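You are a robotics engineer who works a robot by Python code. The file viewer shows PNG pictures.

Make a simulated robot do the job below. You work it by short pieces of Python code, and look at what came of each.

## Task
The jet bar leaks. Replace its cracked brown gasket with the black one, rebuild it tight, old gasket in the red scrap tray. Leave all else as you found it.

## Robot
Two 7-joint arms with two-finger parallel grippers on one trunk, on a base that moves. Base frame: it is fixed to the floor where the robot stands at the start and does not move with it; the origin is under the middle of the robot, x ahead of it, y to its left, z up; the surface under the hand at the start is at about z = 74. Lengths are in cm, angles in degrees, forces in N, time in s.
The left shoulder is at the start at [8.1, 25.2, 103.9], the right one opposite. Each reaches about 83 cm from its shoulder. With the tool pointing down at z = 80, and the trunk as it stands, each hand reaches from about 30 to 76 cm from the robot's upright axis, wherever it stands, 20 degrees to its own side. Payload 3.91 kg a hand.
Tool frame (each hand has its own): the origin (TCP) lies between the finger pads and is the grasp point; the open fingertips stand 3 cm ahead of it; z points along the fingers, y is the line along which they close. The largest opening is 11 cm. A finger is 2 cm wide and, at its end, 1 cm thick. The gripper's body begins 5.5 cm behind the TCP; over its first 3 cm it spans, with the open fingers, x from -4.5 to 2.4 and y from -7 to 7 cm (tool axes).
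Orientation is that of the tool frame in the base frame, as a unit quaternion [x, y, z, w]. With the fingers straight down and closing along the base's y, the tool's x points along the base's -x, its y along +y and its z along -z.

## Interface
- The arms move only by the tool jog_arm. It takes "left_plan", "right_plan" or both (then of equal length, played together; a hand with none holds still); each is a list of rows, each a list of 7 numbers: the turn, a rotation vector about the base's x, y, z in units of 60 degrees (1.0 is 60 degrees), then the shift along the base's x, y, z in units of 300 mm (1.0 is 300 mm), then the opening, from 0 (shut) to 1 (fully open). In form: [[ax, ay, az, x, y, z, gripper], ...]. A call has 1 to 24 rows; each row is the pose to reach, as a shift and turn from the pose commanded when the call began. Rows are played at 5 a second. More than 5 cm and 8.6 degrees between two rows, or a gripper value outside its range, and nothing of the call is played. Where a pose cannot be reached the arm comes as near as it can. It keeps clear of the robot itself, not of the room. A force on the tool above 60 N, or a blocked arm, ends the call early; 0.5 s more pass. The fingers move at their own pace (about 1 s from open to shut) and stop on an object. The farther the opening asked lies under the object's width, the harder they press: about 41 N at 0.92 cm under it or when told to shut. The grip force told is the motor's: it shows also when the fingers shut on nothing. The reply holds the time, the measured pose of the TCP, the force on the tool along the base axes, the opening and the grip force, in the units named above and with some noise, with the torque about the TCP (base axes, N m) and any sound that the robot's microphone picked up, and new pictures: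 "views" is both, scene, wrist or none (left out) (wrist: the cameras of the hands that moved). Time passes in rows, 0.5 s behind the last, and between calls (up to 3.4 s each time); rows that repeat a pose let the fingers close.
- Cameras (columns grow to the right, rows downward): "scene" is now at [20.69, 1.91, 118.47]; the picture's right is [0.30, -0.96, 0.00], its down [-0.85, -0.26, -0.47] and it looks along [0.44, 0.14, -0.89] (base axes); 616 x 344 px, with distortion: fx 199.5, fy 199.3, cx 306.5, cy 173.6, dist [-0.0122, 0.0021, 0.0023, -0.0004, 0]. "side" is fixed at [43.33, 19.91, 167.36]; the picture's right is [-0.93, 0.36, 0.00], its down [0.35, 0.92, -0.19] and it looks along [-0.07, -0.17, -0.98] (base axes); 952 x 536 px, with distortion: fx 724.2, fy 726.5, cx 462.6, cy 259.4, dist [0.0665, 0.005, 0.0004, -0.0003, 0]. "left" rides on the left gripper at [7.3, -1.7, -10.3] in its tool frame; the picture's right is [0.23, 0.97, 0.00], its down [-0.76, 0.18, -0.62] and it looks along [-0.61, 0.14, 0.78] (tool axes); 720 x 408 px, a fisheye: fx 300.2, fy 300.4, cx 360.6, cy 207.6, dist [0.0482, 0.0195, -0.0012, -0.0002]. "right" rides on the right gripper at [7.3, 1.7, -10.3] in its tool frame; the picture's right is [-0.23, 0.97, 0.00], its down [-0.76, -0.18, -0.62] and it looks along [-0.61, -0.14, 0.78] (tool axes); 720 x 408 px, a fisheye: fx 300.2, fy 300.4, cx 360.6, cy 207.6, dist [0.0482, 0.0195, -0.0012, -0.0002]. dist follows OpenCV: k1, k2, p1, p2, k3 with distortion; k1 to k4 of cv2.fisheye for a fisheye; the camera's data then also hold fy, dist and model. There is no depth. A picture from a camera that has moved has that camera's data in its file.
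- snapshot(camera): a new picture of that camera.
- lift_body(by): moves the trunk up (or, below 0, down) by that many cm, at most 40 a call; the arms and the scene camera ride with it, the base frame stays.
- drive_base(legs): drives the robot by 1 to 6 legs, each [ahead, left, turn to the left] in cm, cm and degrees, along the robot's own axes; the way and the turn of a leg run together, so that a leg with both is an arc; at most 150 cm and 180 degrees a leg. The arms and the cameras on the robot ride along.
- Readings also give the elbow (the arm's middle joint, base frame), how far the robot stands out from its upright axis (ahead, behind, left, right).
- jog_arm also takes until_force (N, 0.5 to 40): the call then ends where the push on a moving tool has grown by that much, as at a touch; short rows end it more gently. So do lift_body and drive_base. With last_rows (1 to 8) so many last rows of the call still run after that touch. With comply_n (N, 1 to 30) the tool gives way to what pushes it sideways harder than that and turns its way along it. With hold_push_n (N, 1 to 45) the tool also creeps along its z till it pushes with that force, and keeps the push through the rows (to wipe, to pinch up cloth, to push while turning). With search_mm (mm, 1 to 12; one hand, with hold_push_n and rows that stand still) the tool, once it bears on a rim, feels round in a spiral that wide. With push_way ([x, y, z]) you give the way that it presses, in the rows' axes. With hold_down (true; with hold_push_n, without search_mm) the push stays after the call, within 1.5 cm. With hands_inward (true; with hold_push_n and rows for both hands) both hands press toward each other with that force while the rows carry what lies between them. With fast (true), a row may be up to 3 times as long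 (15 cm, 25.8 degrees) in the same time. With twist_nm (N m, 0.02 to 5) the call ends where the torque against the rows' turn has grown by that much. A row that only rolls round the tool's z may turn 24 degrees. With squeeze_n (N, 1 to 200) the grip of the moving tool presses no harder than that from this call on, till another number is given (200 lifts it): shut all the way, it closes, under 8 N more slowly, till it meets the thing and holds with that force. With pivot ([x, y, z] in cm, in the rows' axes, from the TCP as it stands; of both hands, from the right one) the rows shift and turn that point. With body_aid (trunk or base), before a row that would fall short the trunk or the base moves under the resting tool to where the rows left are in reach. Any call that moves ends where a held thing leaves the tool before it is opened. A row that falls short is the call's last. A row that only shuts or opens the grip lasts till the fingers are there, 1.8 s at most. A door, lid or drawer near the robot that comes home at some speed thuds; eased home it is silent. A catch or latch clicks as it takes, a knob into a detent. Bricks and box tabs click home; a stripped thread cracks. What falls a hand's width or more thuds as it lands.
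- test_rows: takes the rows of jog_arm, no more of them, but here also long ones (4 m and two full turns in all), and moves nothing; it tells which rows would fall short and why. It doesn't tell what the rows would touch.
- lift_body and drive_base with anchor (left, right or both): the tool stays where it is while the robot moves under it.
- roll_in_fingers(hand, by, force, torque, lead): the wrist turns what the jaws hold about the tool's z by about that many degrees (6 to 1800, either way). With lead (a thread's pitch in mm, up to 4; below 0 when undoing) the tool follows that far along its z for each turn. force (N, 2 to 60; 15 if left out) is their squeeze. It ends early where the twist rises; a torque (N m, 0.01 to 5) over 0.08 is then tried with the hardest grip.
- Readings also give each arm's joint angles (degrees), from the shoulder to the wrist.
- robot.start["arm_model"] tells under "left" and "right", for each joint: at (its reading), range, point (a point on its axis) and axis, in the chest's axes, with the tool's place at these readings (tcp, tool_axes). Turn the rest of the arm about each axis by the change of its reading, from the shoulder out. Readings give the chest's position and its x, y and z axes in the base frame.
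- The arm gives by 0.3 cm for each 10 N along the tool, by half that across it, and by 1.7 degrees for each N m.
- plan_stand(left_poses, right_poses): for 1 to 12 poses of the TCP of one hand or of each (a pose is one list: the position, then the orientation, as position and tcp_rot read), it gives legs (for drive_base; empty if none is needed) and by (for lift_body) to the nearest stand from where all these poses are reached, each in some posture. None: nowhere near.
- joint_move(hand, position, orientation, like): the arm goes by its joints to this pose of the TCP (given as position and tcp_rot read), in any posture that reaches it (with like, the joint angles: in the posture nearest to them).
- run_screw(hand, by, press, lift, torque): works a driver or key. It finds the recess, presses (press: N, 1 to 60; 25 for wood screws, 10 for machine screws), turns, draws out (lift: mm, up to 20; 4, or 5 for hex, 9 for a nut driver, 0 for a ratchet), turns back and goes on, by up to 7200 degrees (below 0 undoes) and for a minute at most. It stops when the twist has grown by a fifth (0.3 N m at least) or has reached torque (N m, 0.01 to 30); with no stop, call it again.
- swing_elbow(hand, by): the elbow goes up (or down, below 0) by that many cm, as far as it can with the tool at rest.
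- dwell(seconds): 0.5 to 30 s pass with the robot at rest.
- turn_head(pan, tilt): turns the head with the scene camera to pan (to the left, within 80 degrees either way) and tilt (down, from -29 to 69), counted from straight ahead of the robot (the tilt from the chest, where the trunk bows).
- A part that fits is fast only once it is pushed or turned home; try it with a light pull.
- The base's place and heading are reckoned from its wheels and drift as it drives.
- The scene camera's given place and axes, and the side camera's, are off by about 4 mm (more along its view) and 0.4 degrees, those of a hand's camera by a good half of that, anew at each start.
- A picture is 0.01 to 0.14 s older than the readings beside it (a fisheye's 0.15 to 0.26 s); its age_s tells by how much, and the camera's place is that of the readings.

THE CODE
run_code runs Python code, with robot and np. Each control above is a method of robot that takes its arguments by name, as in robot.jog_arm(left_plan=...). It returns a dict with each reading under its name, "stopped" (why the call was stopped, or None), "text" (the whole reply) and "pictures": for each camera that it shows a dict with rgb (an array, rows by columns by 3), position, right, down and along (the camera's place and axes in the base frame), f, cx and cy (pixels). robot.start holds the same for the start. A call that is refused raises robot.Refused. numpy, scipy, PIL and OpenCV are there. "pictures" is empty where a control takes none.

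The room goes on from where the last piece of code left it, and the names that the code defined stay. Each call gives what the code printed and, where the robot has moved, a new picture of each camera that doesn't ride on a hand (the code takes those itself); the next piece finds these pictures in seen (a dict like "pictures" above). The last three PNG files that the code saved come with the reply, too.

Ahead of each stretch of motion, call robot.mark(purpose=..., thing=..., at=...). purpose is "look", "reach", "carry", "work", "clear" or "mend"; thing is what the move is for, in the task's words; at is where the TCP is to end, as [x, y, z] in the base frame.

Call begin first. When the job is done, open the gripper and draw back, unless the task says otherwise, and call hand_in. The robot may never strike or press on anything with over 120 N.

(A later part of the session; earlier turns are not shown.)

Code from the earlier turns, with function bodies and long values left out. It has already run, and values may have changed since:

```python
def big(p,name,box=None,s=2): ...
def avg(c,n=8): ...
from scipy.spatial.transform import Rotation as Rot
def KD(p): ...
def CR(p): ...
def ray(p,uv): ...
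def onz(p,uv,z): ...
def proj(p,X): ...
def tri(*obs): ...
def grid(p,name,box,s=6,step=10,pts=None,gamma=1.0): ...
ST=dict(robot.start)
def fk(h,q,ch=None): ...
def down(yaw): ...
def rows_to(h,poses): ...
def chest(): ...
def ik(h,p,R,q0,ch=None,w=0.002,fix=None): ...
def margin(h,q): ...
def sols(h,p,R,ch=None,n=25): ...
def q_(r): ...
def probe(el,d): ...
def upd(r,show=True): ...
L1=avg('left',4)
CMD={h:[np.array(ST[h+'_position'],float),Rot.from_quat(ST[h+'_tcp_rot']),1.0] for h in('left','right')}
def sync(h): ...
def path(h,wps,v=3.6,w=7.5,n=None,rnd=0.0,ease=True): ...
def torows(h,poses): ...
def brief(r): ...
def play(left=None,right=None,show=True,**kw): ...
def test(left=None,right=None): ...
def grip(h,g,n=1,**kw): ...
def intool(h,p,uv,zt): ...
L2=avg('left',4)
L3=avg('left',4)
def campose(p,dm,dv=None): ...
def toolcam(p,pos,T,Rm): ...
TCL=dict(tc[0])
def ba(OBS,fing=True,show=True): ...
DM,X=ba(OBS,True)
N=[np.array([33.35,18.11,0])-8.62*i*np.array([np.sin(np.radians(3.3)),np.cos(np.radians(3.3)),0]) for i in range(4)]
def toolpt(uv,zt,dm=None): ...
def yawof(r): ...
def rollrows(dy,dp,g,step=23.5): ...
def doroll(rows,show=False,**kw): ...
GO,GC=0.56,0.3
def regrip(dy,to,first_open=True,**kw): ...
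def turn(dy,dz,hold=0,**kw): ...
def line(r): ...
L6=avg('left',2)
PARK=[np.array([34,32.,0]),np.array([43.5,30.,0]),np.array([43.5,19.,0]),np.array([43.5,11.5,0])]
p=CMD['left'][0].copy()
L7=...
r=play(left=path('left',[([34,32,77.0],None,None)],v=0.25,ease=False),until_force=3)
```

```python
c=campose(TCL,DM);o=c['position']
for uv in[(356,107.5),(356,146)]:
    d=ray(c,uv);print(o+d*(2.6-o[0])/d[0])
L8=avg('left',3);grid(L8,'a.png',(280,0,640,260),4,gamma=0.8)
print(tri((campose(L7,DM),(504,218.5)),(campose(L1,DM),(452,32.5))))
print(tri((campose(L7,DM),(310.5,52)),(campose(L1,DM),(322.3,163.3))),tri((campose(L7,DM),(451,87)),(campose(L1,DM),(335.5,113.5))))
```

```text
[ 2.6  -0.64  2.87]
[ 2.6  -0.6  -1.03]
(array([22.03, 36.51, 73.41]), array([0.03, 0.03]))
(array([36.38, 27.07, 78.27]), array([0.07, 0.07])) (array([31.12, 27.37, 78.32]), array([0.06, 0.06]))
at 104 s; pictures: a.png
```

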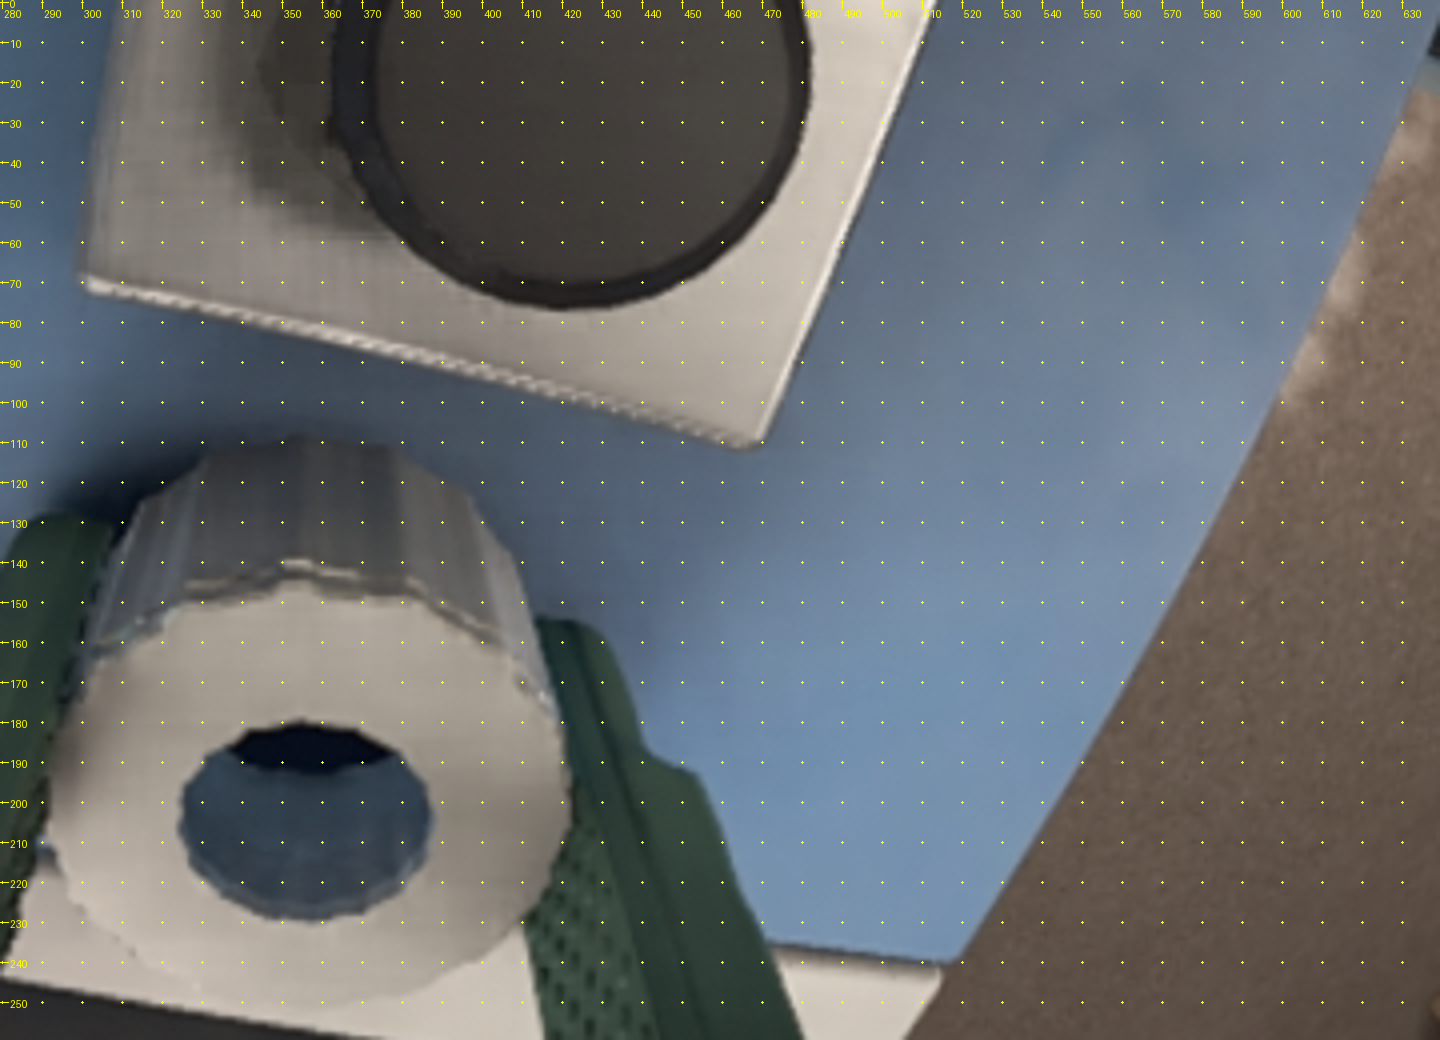

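```python
def curyaw():
    y=yawof(CMD['left'][1]); j=ST['left_joint angles'][6]
    est=j-75
    return y+360*round((est-y)/360)
def yrows(wps,v=3.6,w=22,rnd=0.5,ease=True):
    p0=CMD['left'][0];y0=curyaw()
    A=[np.r_[p0,y0,CMD['left'][2]]]
    for p,y,g in wps:
        l=A[-1];A.append(np.r_[l[:3] if p is None else p,l[3] if y is None else y,l[4] if g is None else g])
    A=np.array(A);d=np.diff(A,axis=0)
    T=np.r_[0,np.cumsum(np.maximum(np.maximum(np.linalg.norm(d[:,:3],axis=1)/v,abs(d[:,3])/w),1e-3))]
    n=int(np.ceil(T[-1]+(1.0 if ease else 0)));wt=np.ones(n)
    if ease and n>=3: wt[0]=0.6;wt[-1]=0.4
    s=np.cumsum(wt)/wt.sum()*T[-1];rows=[]
    for t in s:
        dd=max(0,min(rnd,t,T[-1]-t));ts=np.linspace(t-dd,t+dd,9)
        a=np.array([np.interp(ts,T,A[:,k]).mean() for k in range(5)])
        rows.append([0,0,float((a[3]-y0)/60)]+[float(x) for x in (a[:3]-p0)/30]+[float(np.clip(a[4],0,1))])
    return rows
def holdrow(rows,g): return (rows[-1][:6] if rows else [0]*6)+[g]
CMD['left'][1]=down(87)
robot.mark(purpose='clear',thing='cap nut 1',at=[34,32,86])
r=doroll([[0,0,0,0,0,0,0.62]]);line(r)
robot.mark(purpose='reach',thing='cap nut 2 of the jet bar',at=list(N[1]+[0,0,83.6]))
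rows=yrows([([34,32,85.5],87,0.66),([33.7,26,91],0,None),([33.1,15,91.5],-130,None),(N[1]+[0,0,89.8],-238,0.66)])
print(len(rows),robot.test_rows(left_plan=rows)['text'])
try:
    r=doroll(rows);line(r)
    L9=avg('left',3);grid(L9,'a.png',(100,0,640,280),3,gamma=0.8)
except robot.Refused as e: print(e)
```

```text
t 104.1 p [33.99, 31.95, 77.07] yaw 87 F [-0.05, 0.18, -0.11] T [-0.02, -0.02, 0.01] gap 6.84 q [102.8, 64.2, -79.0, 115.3, 78.6, -86.8, 137.4] RF [-0.4, -0.3, 0.2] None []
19 every row is in reach
row 4 steps farther than a row can; nothing moved
at 104 s; pictures: scene, side
```

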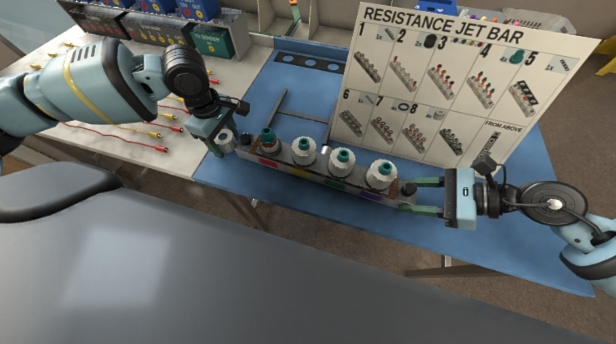

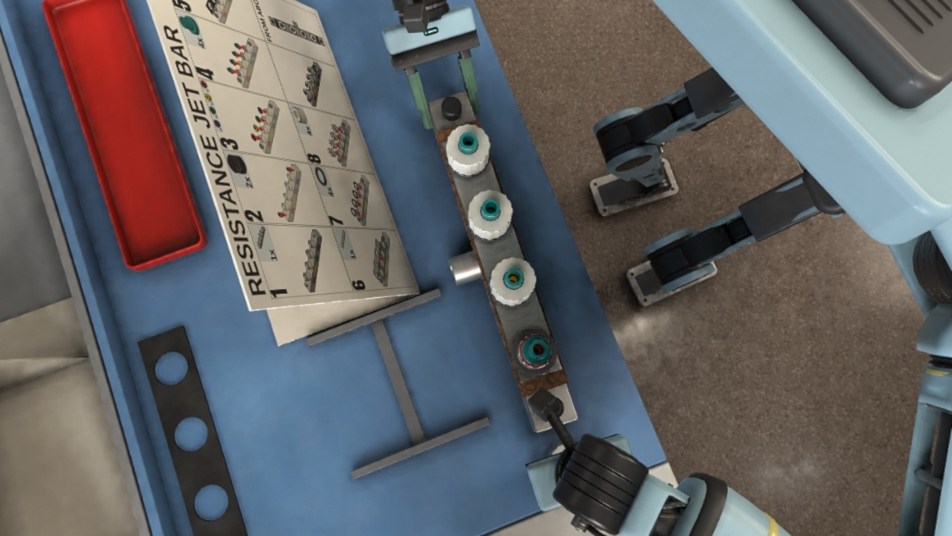

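```python
rows=yrows([([34,32,86],87,0.66),([33.7,26,91.5],10,None),([33.1,15,91.8],-130,None),(N[1]+[0,0,89.8],-238,0.66)],w=19,v=3.2)
print(len(rows))
r=doroll(rows,fast=True);line(r)
L9=avg('left',3);grid(L9,'a.png',(100,0,640,280),3,gamma=0.8)
```

```text
21
t 108.8 p [32.84, 9.54, 89.72] yaw 121 F [0.7, 0.6, 0.5] T [0.01, 0.03, 0.01] gap 7.25 q [120.2, 29.8, -77.3, 113.3, 91.3, -101.5, -155.1] RF [0.6, 0.1, -0.3] None []
at 109 s; pictures: scene, side, a.png
```

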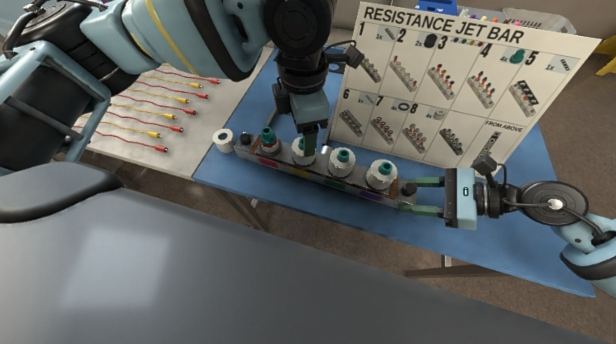

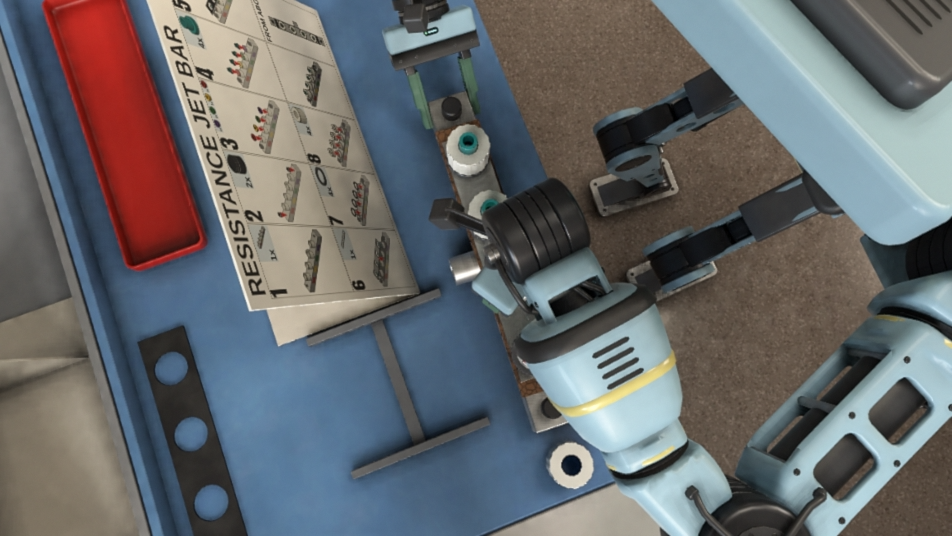

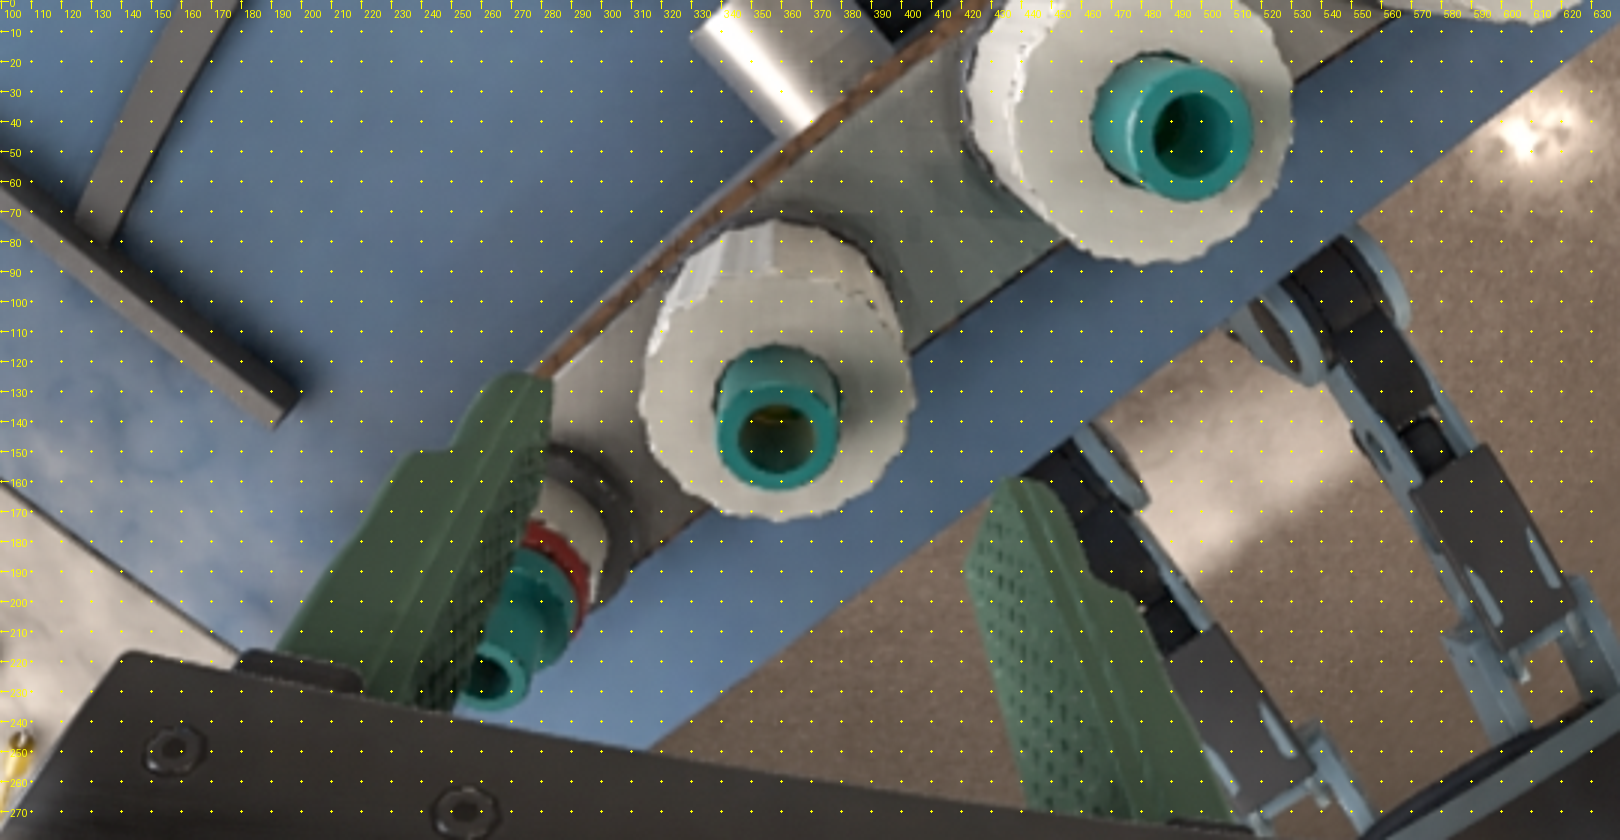

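```python
from scipy.ndimage import map_coordinates,gaussian_filter
from scipy.optimize import minimize
def cmdcam(dm=None):
    c=campose(TCL,DM if dm is None else dm);q=dict(c);T,Rm,_=CMD['left']
    q['position']=T+Rm.apply(c['position'])
    for k in('right','down','along'): q[k]=Rm.apply(c[k])
    return q
TH=np.linspace(0,2*np.pi,72,endpoint=False);CI=np.c_[np.cos(TH),np.sin(TH),0*TH]
def fitnoz(img,c,X0,z=85.5,rad=0.68,span=0.6):
    G=gaussian_filter(img[...,1].astype(float),0.7)
    def val(P3): uv=proj(c,P3);return map_coordinates(G,[uv[:,1],uv[:,0]],order=1)
    def cost(x):
        C=np.array([x[0],x[1],z]);r=x[2] if len(x)>2 else rad
        return -np.mean(np.tanh((val(C+(r+0.07)*CI)-val(C+(r-0.07)*CI))/30))
    best=min(((cost([X0[0]+a,X0[1]+b]),X0[0]+a,X0[1]+b) for a in np.arange(-span,span+.01,0.06) for b in np.arange(-span,span+.01,0.06)))
    s=minimize(cost,[best[1],best[2],rad],method='Nelder-Mead',options=dict(initial_simplex=np.array([best[1],best[2],rad])+np.r_[np.zeros((1,3)),0.04*np.eye(3)],xatol=1e-3,fatol=1e-4))
    return np.array([s.x[0],s.x[1],z]),s.x[2],-s.fun
for i in(1,2): print(i,N[i],fitnoz(L9['rgb'],cmdcam(),N[i]),fitnoz(L9['rgb'],campose(L9,DM),N[i]))
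print(fitnoz(L3['rgb'],campose(L3,DM),N[0]))
print([fitnoz(L2['rgb'],campose(L2,DM),N[i]) for i in range(3)])
```

```text
1 [32.85  9.5   0.  ] (array([32.79,  9.46, 85.5 ]), np.float64(0.6905105629477962), np.float64(0.8663219926355235)) (array([32.74,  9.61, 85.5 ]), np.float64(0.6920432594736015), np.float64(0.8657622035292467))
2 [32.36  0.9   0.  ] (array([32.18,  0.67, 85.5 ]), np.float64(0.7006029277290209), np.float64(0.855194603287898)) (array([32.05,  0.81, 85.5 ]), np.float64(0.700374288547206), np.float64(0.8553120895523814))
(array([33.35, 18.13, 85.5 ]), np.float64(0.695683836789911), np.float64(0.8808754061315117))
[(array([33.47, 18.16, 85.5 ]), np.float64(0.6851928563309451), np.float64(0.928833065330998)), (array([32.95,  9.44, 85.5 ]), np.float64(0.6807492562909284), np.float64(0.8431759874713548)), (array([32.41,  0.8 , 85.5 ]), np.float64(0.6776682117050512), np.float64(0.7909347062462795))]
at 109 s; pictures: none, as the robot has not moved
```

```python
def unscrew(i,c,S=314,nmax=5):
    g=np.array([c[0],c[1],83.6])
    rows=yrows([(g,None,0.58)],v=2.5);rows+=[holdrow(rows,GC)]
    r=doroll(rows);line(r)
    if r['stopped'] or not 4.9<r['left_finger_gap']<5.35: return False
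    robot.mark(purpose='work',thing='cap nut %d of the jet bar'%(i+1),at=[c[0],c[1],84.7])
    z=83.6
    for k in range(nmax):
        dz=0.3*S/360;bias=0.13 if k>=2 else 0
        rows=rollrows(S,[0,0,dz+bias],GC)
        if k==0: rows=[[0,0,5/60,0,0,0,GC]]+rows
        if bias: rows+=[rows[-1]]*2
        r=doroll(rows);line(r);z+=dz
        if r['stopped']: return False
        if bias and r['left_mean force'][2]>-1.6: print('free after',S*(k+1));return True
        if k==nmax-1: break
        r=regrip(-S,[c[0],c[1],z]);line(r)
        if r['stopped'] or not 4.9<r['left_finger_gap']<5.35: return False
    return False
N[1]=np.array([32.8,9.48,0])
ok=unscrew(1,N[1]);print(ok)
La=avg('left',2); grid(La,'a.png',(200,20,520,280),4,gamma=0.8)
```

```text
t 110.5 p [32.9, 9.57, 83.6] yaw 122 F [3.1, 0.8, 0.5] T [-0.03, 0.05, 0.02] gap 5.11 q [114.0, 30.3, -81.3, 113.9, 83.5, -97.1, -155.2] RF [-1.3, 0.5, 0.1] None []
t 113.9 p [32.78, 9.6, 83.79] yaw 76 F [1.4, -3.0, -1.7] T [-0.01, 0.04, -0.01] gap 5.11 q [109.7, 29.9, -76.2, 114.1, 81.2, -100.7, 157.9] RF [-1.0, 0.5, 0.0] None []
t 118.1 p [32.89, 9.41, 83.77] yaw 122 F [1.0, 0.5, 0.4] T [0.02, 0.01, -0.04] gap 5.04 q [118.1, 30.9, -85.8, 113.9, 86.0, -93.0, -155.5] RF [0.7, -1.1, -0.2] None []
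t 121.4 p [32.85, 9.5, 83.94] yaw 76 F [3.8, -1.6, -4.3] T [0.03, 0.04, -0.02] gap 5.04 q [110.5, 30.0, -76.2, 114.1, 82.2, -100.7, 158.4] RF [-0.8, 0.5, -0.1] None []
t 125.9 p [32.83, 9.55, 83.97] yaw 122 F [1.2, 0.5, 0.1] T [0.04, 0.0, -0.01] gap 5.08 q [118.5, 30.9, -85.2, 114.0, 86.5, -93.9, -155.1] RF [-0.3, -0.1, 0.8] None []
t 129.2 p [32.86, 9.56, 84.35] yaw 76 F [3.01, 0.05, -4.26] T [0.0, -0.03, -0.06] gap 5.1 q [111.4, 30.0, -76.7, 114.1, 82.8, -100.7, 158.3] RF [-1.1, 0.2, 1.6] None []
t 133.8 p [32.89, 9.52, 84.36] yaw 122 F [2.7, 1.2, -0.4] T [-0.01, -0.03, 0.03] gap 5.07 q [118.7, 30.6, -84.6, 113.9, 86.8, -94.6, -155.3] RF [-0.3, 0.0, -1.0] None []
t 137.1 p [32.82, 9.45, 84.78] yaw 76 F [0.31, 0.52, -0.36] T [0.02, -0.01, 0.02] gap 5.06 q [111.5, 29.7, -75.9, 114.0, 83.2, -101.5, 158.4] RF [0.5, 0.3, 0.1] None []
free after 1256
True
at 137 s; pictures: scene, side, a.png
```

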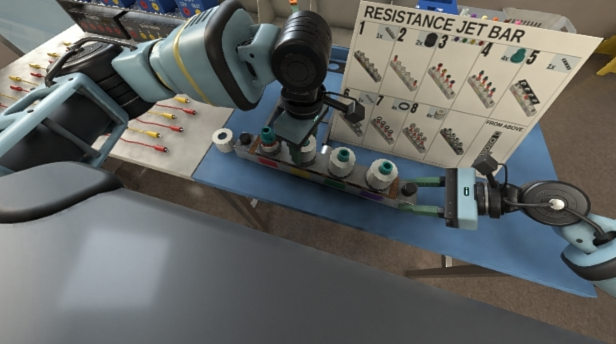

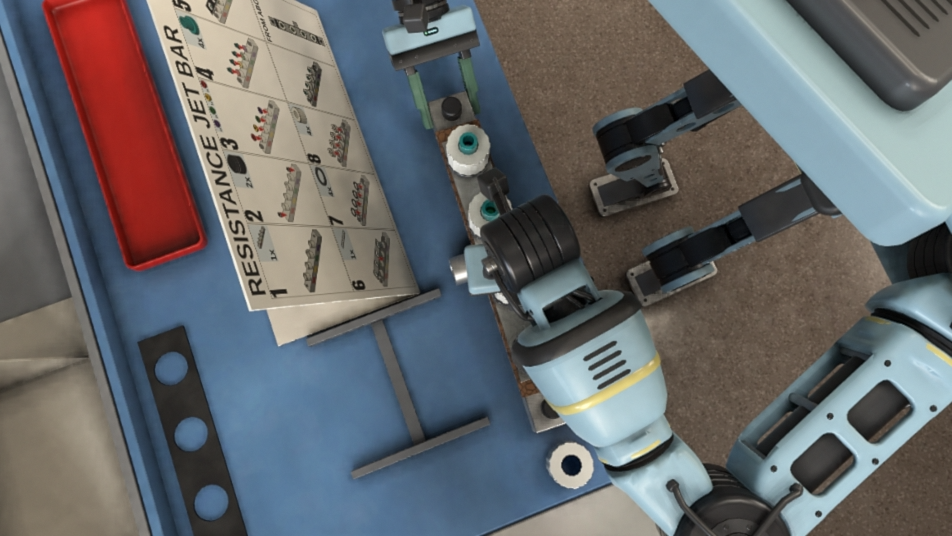

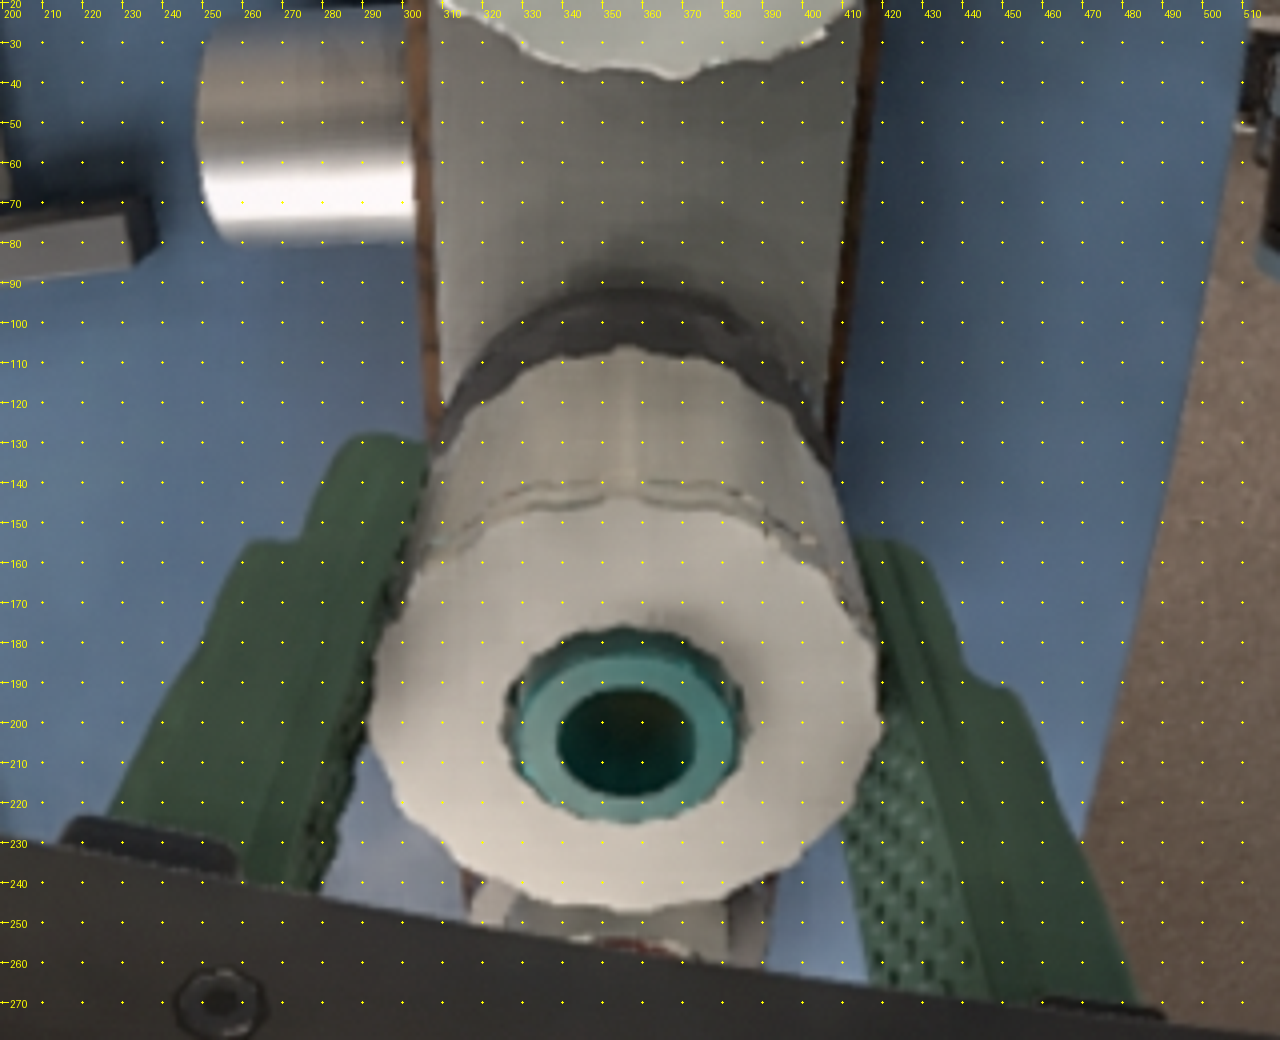

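```python
PK={0:(np.array([34,32,77.07]),87)}
def park(i,yaw):
    q=PARK[i];robot.mark(purpose='carry',thing='cap nut %d'%(i+1),at=list(q+[0,0,77.4]))
    p=CMD['left'][0].copy()
    mid=(p+q)/2
    rows=yrows([(p+[0,0,1.5],None,None)],v=1.5,ease=False)
    rows=yrows([([p[0],p[1],91.0],None,None),([mid[0],mid[1],91.2],(yaw+curyaw())/2,None),(q+[0,0,86],yaw,None),(q+[0,0,78.1],yaw,None)],w=8,v=3.2)
    r=doroll(rows);line(r)
    if r['stopped']: return False
    r=doroll(yrows([(q+[0,0,76.9],None,None)],v=0.3,ease=False),until_force=2.5);print(r['left_position'])
    if not r['stopped']: return False
    CMD['left'][0][:2]=q[:2];CMD['left'][1]=down(yaw);PK[i]=(CMD['left'][0].copy(),yaw)
    robot.mark(purpose='clear',thing='cap nut %d'%(i+1),at=list(q+[0,0,86]))
    r=doroll([[0,0,0,0,0,0,0.62]]);line(r);return True
def over(i,yaw):
    p=CMD['left'][0].copy();y0=curyaw();t=N[i]+[0,0,89.8]
    robot.mark(purpose='reach',thing='cap nut %d of the jet bar'%(i+1),at=list(N[i]+[0,0,83.6]))
    a=p*0.75+t*0.25;b=p*0.3+t*0.7
    rows=yrows([([p[0],p[1],86],y0,0.66),([a[0],a[1],91.5],y0+(yaw-y0)*0.25,None),([b[0],b[1],91.8],y0+(yaw-y0)*0.68,None),(t,yaw,0.66)],w=19,v=3.2)
    print(robot.test_rows(left_plan=rows)['text'])
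    r=doroll(rows,fast=True);line(r)
N[2]=np.array([32.27,0.82,0]);N[3]=np.array([31.74,-7.84,0])
if park(1,80):
    over(2,-245)
    Lb=avg('left',3);grid(Lb,'a.png',(100,0,640,280),3,gamma=0.8)
    for i in(2,3): print(i,N[i],fitnoz(Lb['rgb'],cmdcam(),N[i]),fitnoz(Lb['rgb'],campose(Lb,DM),N[i]))
```

```text
t 140.2 p [43.56, 30.06, 77.94] yaw 80 F [0.1, 0.0, -1.3] T [-0.05, 0.01, 0.01] gap 5.06 q [110.9, 50.4, -82.6, 93.7, 81.6, -87.7, 122.7] RF [-0.1, -0.1, 0.8] None []
t=141.5 stopped=stopped in row 4 (left hand): the force on the tool changed by as much as was asked; the commanded pose now lies on the row's line, as far along as the tool got
left p=[43.63, 30.05, 77.45] yaw=79.6 z=[0.003, -0.0, -1.0] F=[-0.1, -0.8, 0.5] T=[0.03, 0.0, -0.04] gap=5.06 grip=40.8 q=[110.1, 50.3, -82.6, 93.5, 81.0, -87.1, 122.6]
right p=[31.45, -16.57, 78.0] yaw=-93.3 z=[0.047, 0.819, -0.572] F=[0.5, 0.3, 0.1] T=[0.04, -0.02, 0.08] gap=5.39 grip=41.4 q=[81.9, 64.3, -67.2, 117.9, -68.8, 44.1, -56.8]
left joints allow a turn about the tool's z of: [290.0, -50.0]
stopped in row 4 (left hand): the force on the tool changed by as much as was asked; the commanded pose now lies on the row's line, as far along as the tool got
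[43.63, 30.05, 77.45]
t 142.1 p [43.63, 30.06, 77.44] yaw 80 F [-0.01, -0.18, 0.38] T [-0.03, -0.01, 0.01] gap 6.76 q [110.1, 50.3, -82.6, 93.6, 81.0, -87.1, 122.7] RF [0.9, -0.3, 0.0] None []
every row is in reach
t 146.8 p [32.28, 0.87, 89.57] yaw 115 F [-0.3, 0.5, -0.3] T [0.0, 0.03, -0.02] gap 7.3 q [122.1, 15.6, -79.6, 104.8, 90.7, -99.9, -156.0] RF [-0.5, 0.6, -0.1] None []
2 [32.27  0.82  0.  ] (array([32.31,  0.89, 85.5 ]), np.float64(0.6980102326148138), np.float64(0.9179931409673441)) (array([32.33,  0.96, 85.5 ]), np.float64(0.6857091030164558), np.float64(0.9209111063526293))
3 [31.74 -7.84  0.  ] (array([31.66, -7.92, 85.5 ]), np.float64(0.7053756211009155), np.float64(0.918226977858261)) (array([31.62, -7.71, 85.5 ]), np.float64(0.6943668850185349), np.float64(0.9196905059256824))
at 147 s; pictures: scene, side, a.png
```

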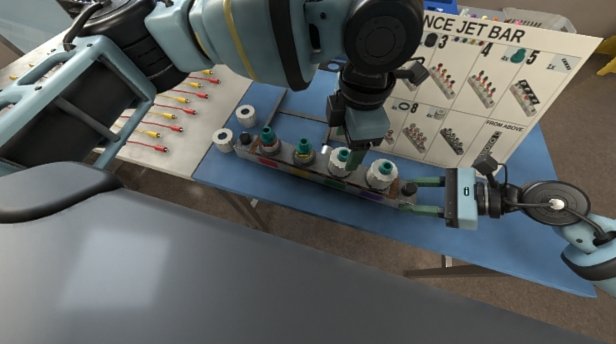

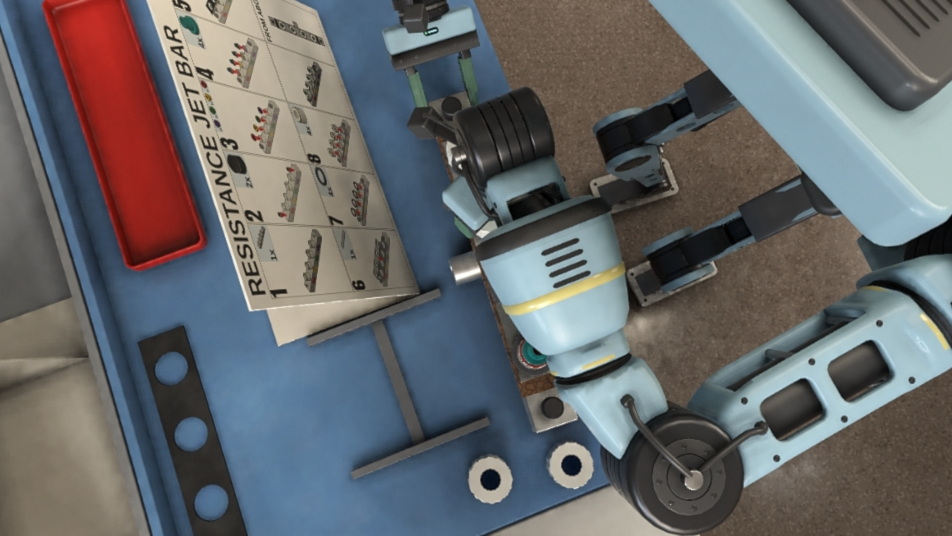

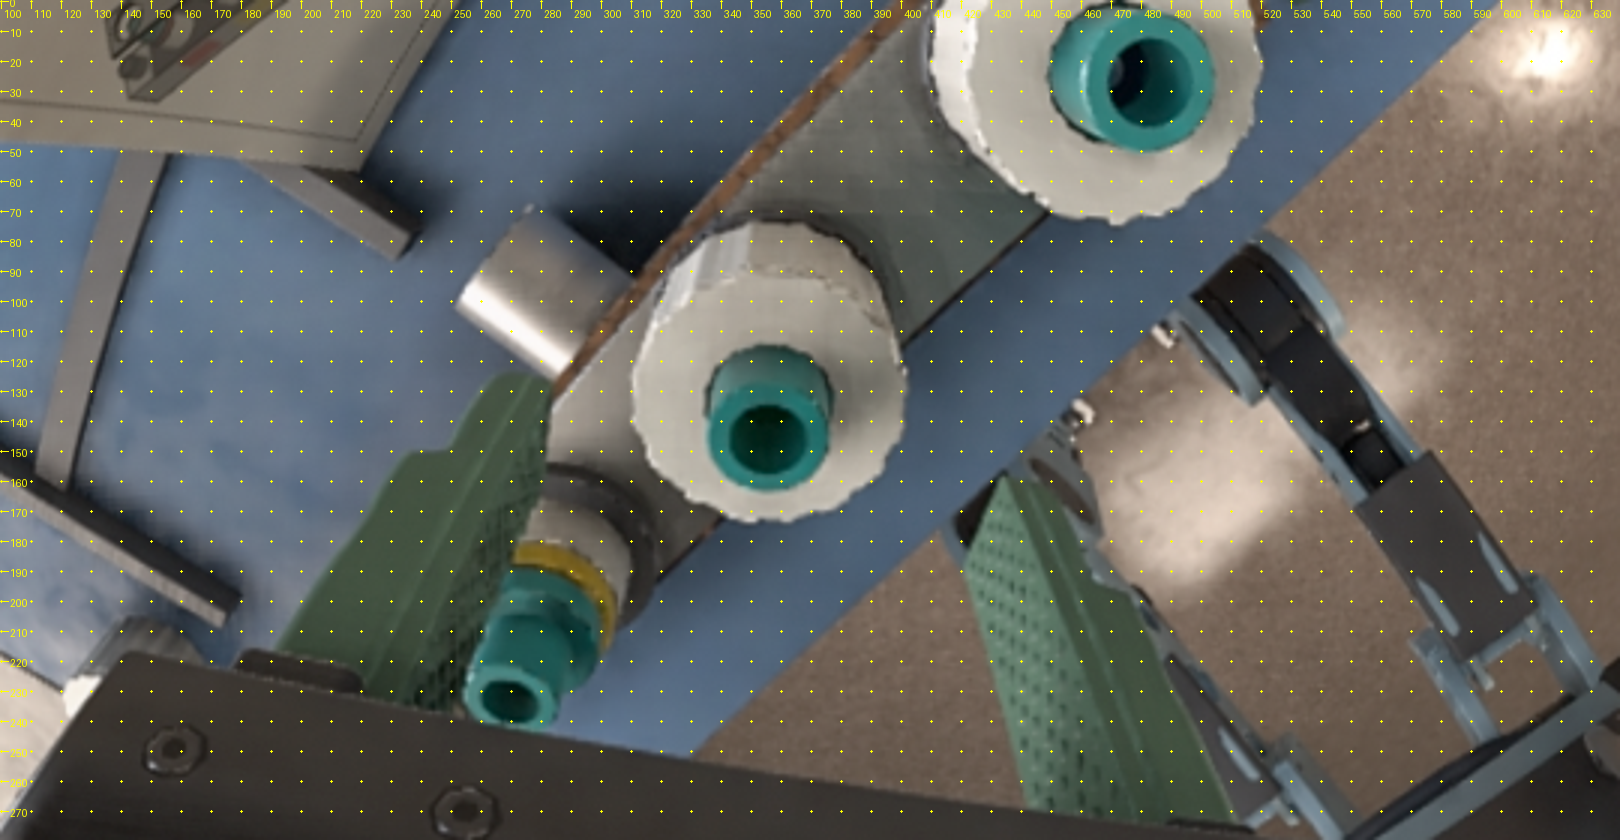

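```python
N[2]=np.array([32.31,0.88,0])
ok=unscrew(2,N[2]);print(ok)
La=avg('left',2); grid(La,'a.png',(200,20,520,280),3,gamma=0.8)
```

```text
t 148.5 p [32.41, 1.05, 83.43] yaw 115 F [2.1, 0.9, 0.5] T [-0.02, 0.07, 0.05] gap 5.11 q [116.3, 16.1, -84.0, 105.2, 84.0, -95.8, -156.7] RF [-0.2, 0.0, 1.1] None []
t 151.9 p [32.34, 0.95, 83.75] yaw 69 F [3.0, 1.4, -0.3] T [-0.05, 0.01, -0.04] gap 5.11 q [113.2, 15.6, -79.3, 105.6, 81.7, -100.1, 157.4] RF [-1.0, -0.8, -0.7] None []
t 156.1 p [32.34, 1.02, 83.76] yaw 115 F [0.4, -0.3, 0.3] T [0.02, 0.02, -0.08] gap 4.99 q [120.3, 16.4, -87.4, 105.5, 86.9, -92.7, -155.9] RF [-0.5, -0.4, 0.0] None []
t 159.4 p [32.31, 0.99, 84.16] yaw 69 F [2.7, 2.7, 0.9] T [0.02, 0.05, -0.03] gap 4.97 q [113.4, 15.6, -79.5, 105.5, 81.9, -100.0, 157.5] RF [-1.1, -1.7, -0.1] None []
t 163.5 p [32.33, 0.89, 83.95] yaw 115 F [1.2, 0.0, 0.4] T [0.0, 0.0, -0.04] gap 5.12 q [120.5, 16.4, -87.2, 105.4, 87.3, -92.6, -156.4] RF [0.8, 0.3, -1.2] None []
t 166.8 p [32.4, 1.01, 84.35] yaw 69 F [2.9, 0.73, -2.79] T [-0.02, -0.01, -0.02] gap 5.11 q [114.4, 15.7, -79.8, 105.5, 83.0, -99.6, 157.6] RF [-1.1, -0.9, 0.3] None []
t 171.4 p [32.4, 0.96, 84.4] yaw 114 F [-0.5, -0.6, 0.2] T [0.02, -0.01, -0.05] gap 4.99 q [120.5, 16.2, -86.6, 105.2, 87.4, -93.5, -156.5] RF [-0.9, 0.1, -0.1] None []
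t 174.9 p [32.35, 0.96, 84.66] yaw 69 F [0.22, 0.26, -0.26] T [0.03, 0.01, 0.01] gap 4.99 q [114.6, 15.6, -79.8, 105.3, 83.4, -99.6, 157.5] RF [-0.8, -0.9, -0.7] None []
free after 1256
True
at 175 s; pictures: scene, side, a.png
```

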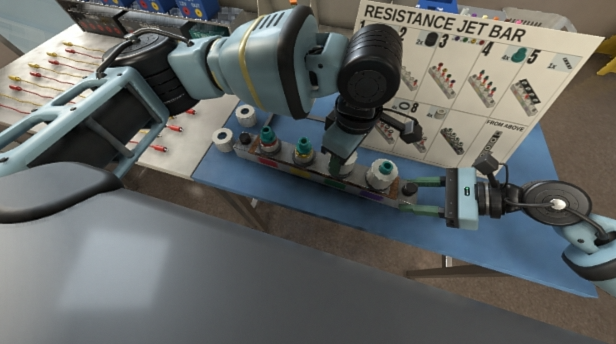

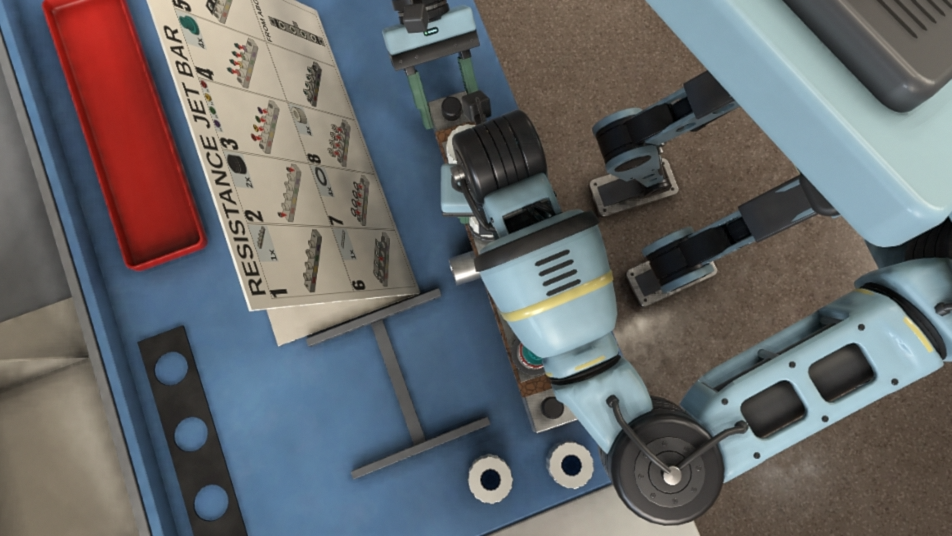

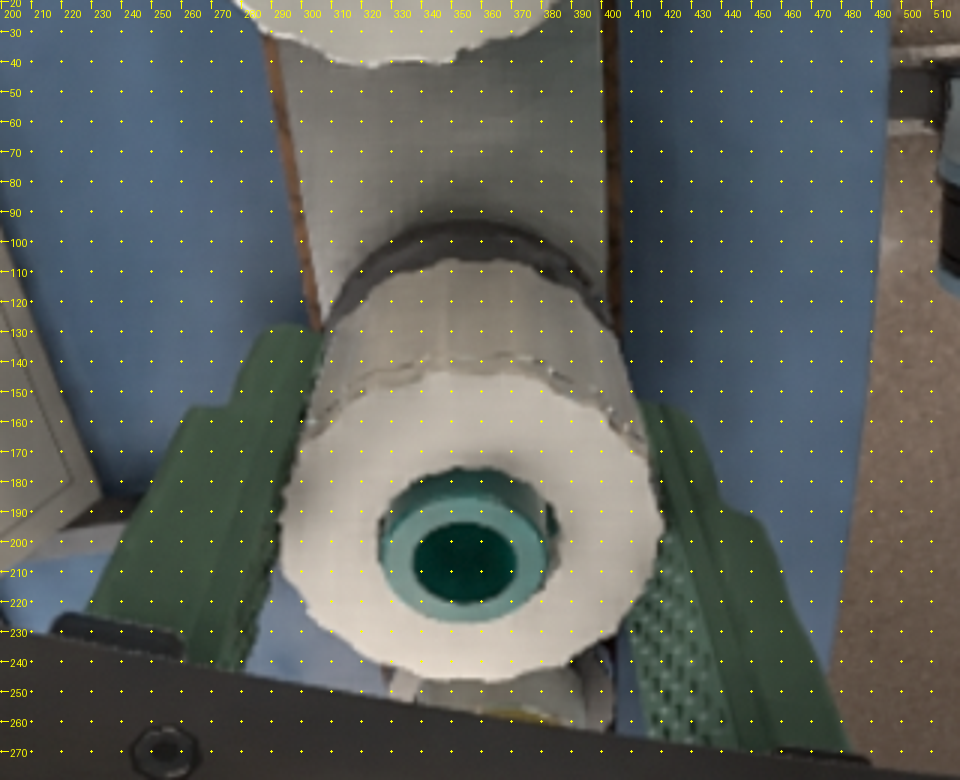

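```python
if park(2,78):
    over(3,-247)
    Lb=avg('left',3);grid(Lb,'a.png',(100,0,640,280),3,gamma=0.8)
    for i in(3,): print(i,N[i],fitnoz(Lb['rgb'],cmdcam(),N[i]),fitnoz(Lb['rgb'],campose(Lb,DM),N[i]))
    rows=[[0,0,0,0,0,-3/30,0.6],[0,0,0,0,0,-6.2/30,0.6]]+[[0,0,a/60,0,0,-6.2/30,0.6] for a in np.linspace(20,312,15)]
    print(robot.test_rows(left_plan=rows)['text'])
```

```text
t 177.8 p [43.57, 19.08, 77.92] yaw 78 F [-0.9, 0.0, -0.6] T [0.0, 0.03, 0.0] gap 4.99 q [113.7, 37.5, -86.1, 93.8, 81.6, -88.1, 134.3] RF [0.0, -0.4, 0.5] None []
t=179.1 stopped=stopped in row 4 (left hand): the force on the tool changed by as much as was asked; the commanded pose now lies on the row's line, as far along as the tool got
left p=[43.58, 19.07, 77.35] yaw=78.1 z=[0.0, 0.0, -1.0] F=[0.2, -0.9, -0.3] T=[0.02, -0.04, -0.01] gap=4.99 grip=41.1 q=[113.1, 37.4, -86.2, 93.5, 81.1, -87.6, 134.1]
right p=[31.45, -16.57, 78.0] yaw=-93.0 z=[0.042, 0.819, -0.572] F=[0.5, 1.0, -0.6] T=[0.06, -0.05, 0.08] gap=5.39 grip=40.6 q=[82.3, 64.5, -67.0, 118.2, -68.8, 44.2, -56.4]
left joints allow a turn about the tool's z of: [300.0, -40.0]
stopped in row 4 (left hand): the force on the tool changed by as much as was asked; the commanded pose now lies on the row's line, as far along as the tool got
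[43.58, 19.07, 77.35]
t 179.6 p [43.58, 19.07, 77.34] yaw 78 F [0.5, 0.28, 0.52] T [-0.03, -0.03, 0.01] gap 6.78 q [113.1, 37.4, -86.2, 93.5, 81.1, -87.6, 134.1] RF [-0.2, -0.1, -0.5] None []
every row is in reach
t 184.3 p [31.61, -7.68, 89.77] yaw 113 F [0.8, 0.6, -0.3] T [0.01, -0.02, 0.01] gap 7.24 q [125.4, 0.8, -81.8, 92.0, 91.4, -98.4, -155.6] RF [0.9, 0.7, 0.6] None []
3 [31.74 -7.84  0.  ] (array([31.88, -7.77, 85.5 ]), np.float64(0.6889690275591491), np.float64(0.9289950533442695)) (array([31.75, -7.73, 85.5 ]), np.float64(0.6884620918282973), np.float64(0.929053356872786))
every row is in reach
at 184 s; pictures: scene, side, a.png
```

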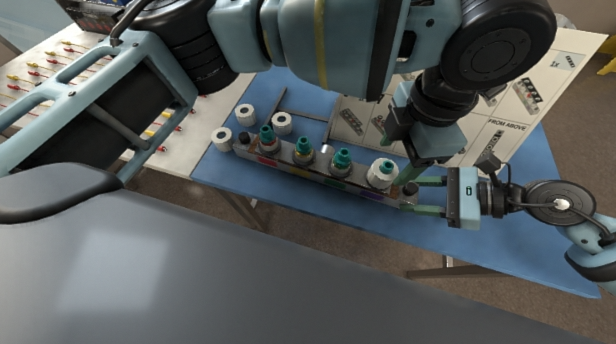

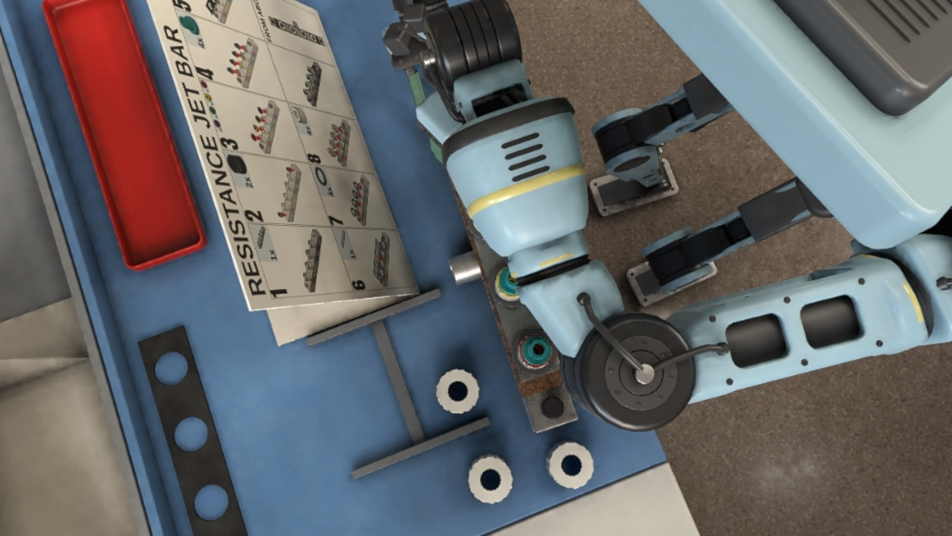

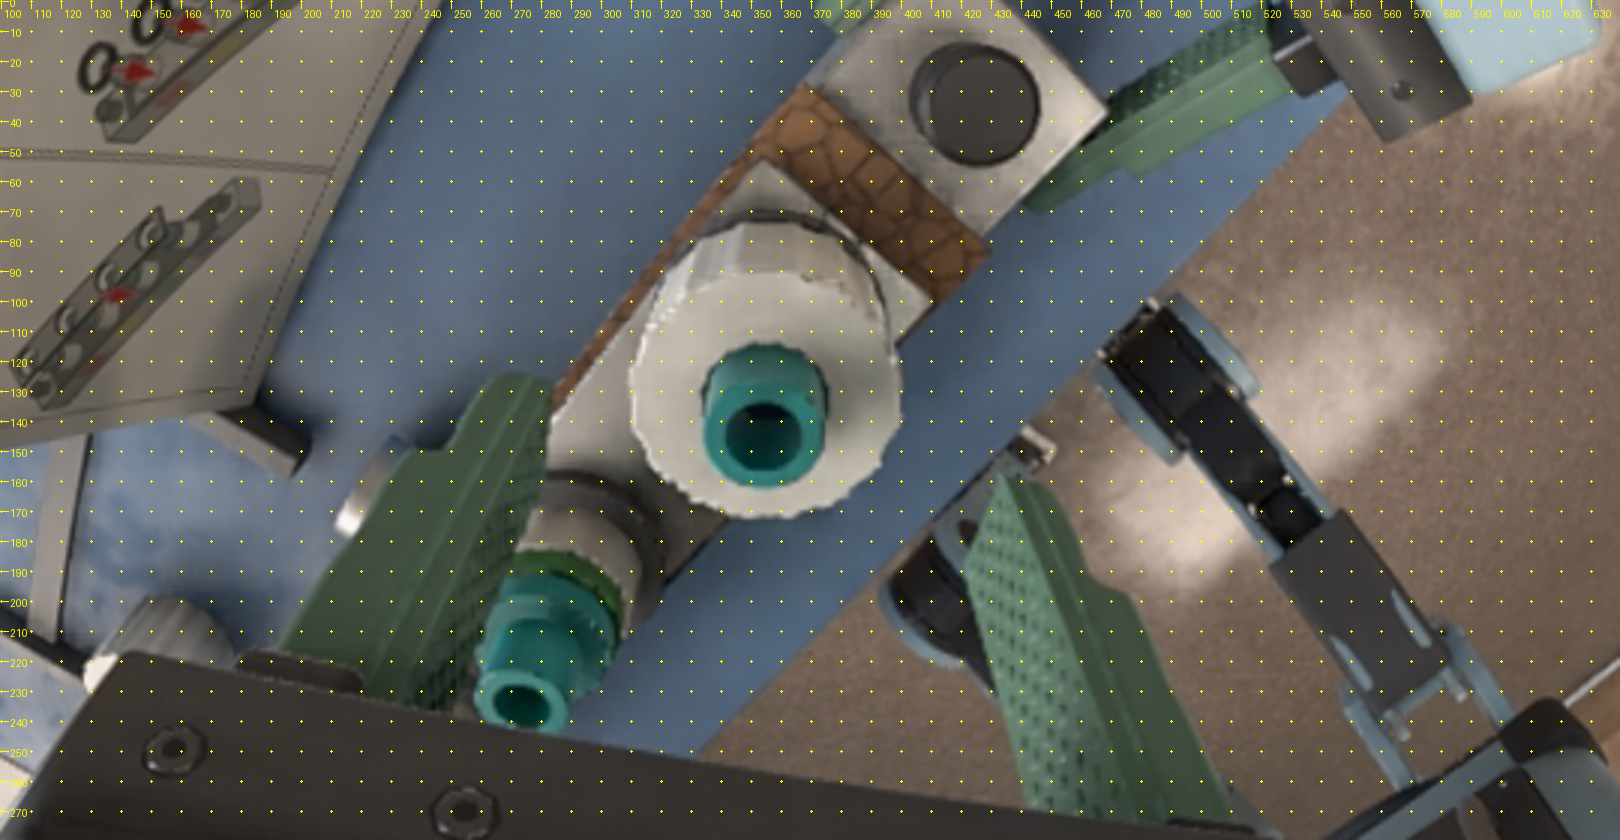

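```python
N[3]=np.array([31.87,-7.76,0])
ok=unscrew(3,N[3],S=313);print(ok)
La=avg('left',2); grid(La,'a.png',(200,20,520,280),3,gamma=0.8)
```

```text
t 185.9 p [31.95, -7.68, 83.64] yaw 113 F [0.2, -0.8, -0.1] T [0.02, 0.03, -0.01] gap 5.14 q [119.7, 1.5, -86.1, 92.7, 85.5, -94.2, -156.1] RF [-0.5, 1.1, 1.2] None []
t 189.3 p [31.88, -7.59, 83.91] yaw 66 F [0.0, 0.7, 0.4] T [0.02, 0.0, -0.01] gap 5.09 q [112.9, 0.8, -78.7, 93.0, 78.9, -101.4, 155.9] RF [0.5, 0.5, -0.8] None []
t 193.5 p [31.92, -7.63, 83.95] yaw 113 F [1.6, 0.5, 0.1] T [0.01, 0.02, -0.03] gap 4.99 q [121.1, 1.5, -87.5, 92.6, 86.8, -92.8, -156.1] RF [-0.3, 1.3, 0.4] None []
t 196.7 p [31.78, -7.71, 84.23] yaw 66 F [-2.3, -0.1, -0.6] T [0.04, 0.01, -0.05] gap 4.96 q [113.6, 0.8, -78.8, 93.0, 79.6, -101.2, 156.0] RF [0.4, 1.2, 0.5] None []
t 200.9 p [31.83, -7.69, 84.2] yaw 113 F [0.5, 0.1, 0.8] T [-0.01, -0.02, -0.01] gap 5.16 q [120.8, 1.6, -86.9, 92.6, 86.7, -93.3, -156.2] RF [-1.2, 0.8, 0.6] None []
t 204.2 p [31.81, -7.77, 84.53] yaw 66 F [-0.47, 3.25, -2.63] T [-0.01, 0.0, -0.02] gap 5.15 q [114.3, 0.8, -79.5, 92.8, 80.4, -100.6, 156.3] RF [-1.1, -0.1, -0.2] None []
t 208.8 p [31.83, -7.73, 84.48] yaw 113 F [-0.5, 0.1, -0.1] T [0.0, 0.0, -0.04] gap 4.99 q [121.2, 1.6, -87.1, 92.5, 87.3, -93.3, -156.2] RF [0.4, -0.3, 0.4] None []
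t 212.1 p [31.88, -7.69, 84.95] yaw 66 F [-0.28, 0.0, -0.45] T [-0.05, 0.02, 0.03] gap 4.99 q [115.2, 0.9, -79.6, 92.6, 81.5, -100.3, 156.1] RF [0.7, 0.2, 0.2] None []
free after 1252
True
at 212 s; pictures: scene, side, a.png
```

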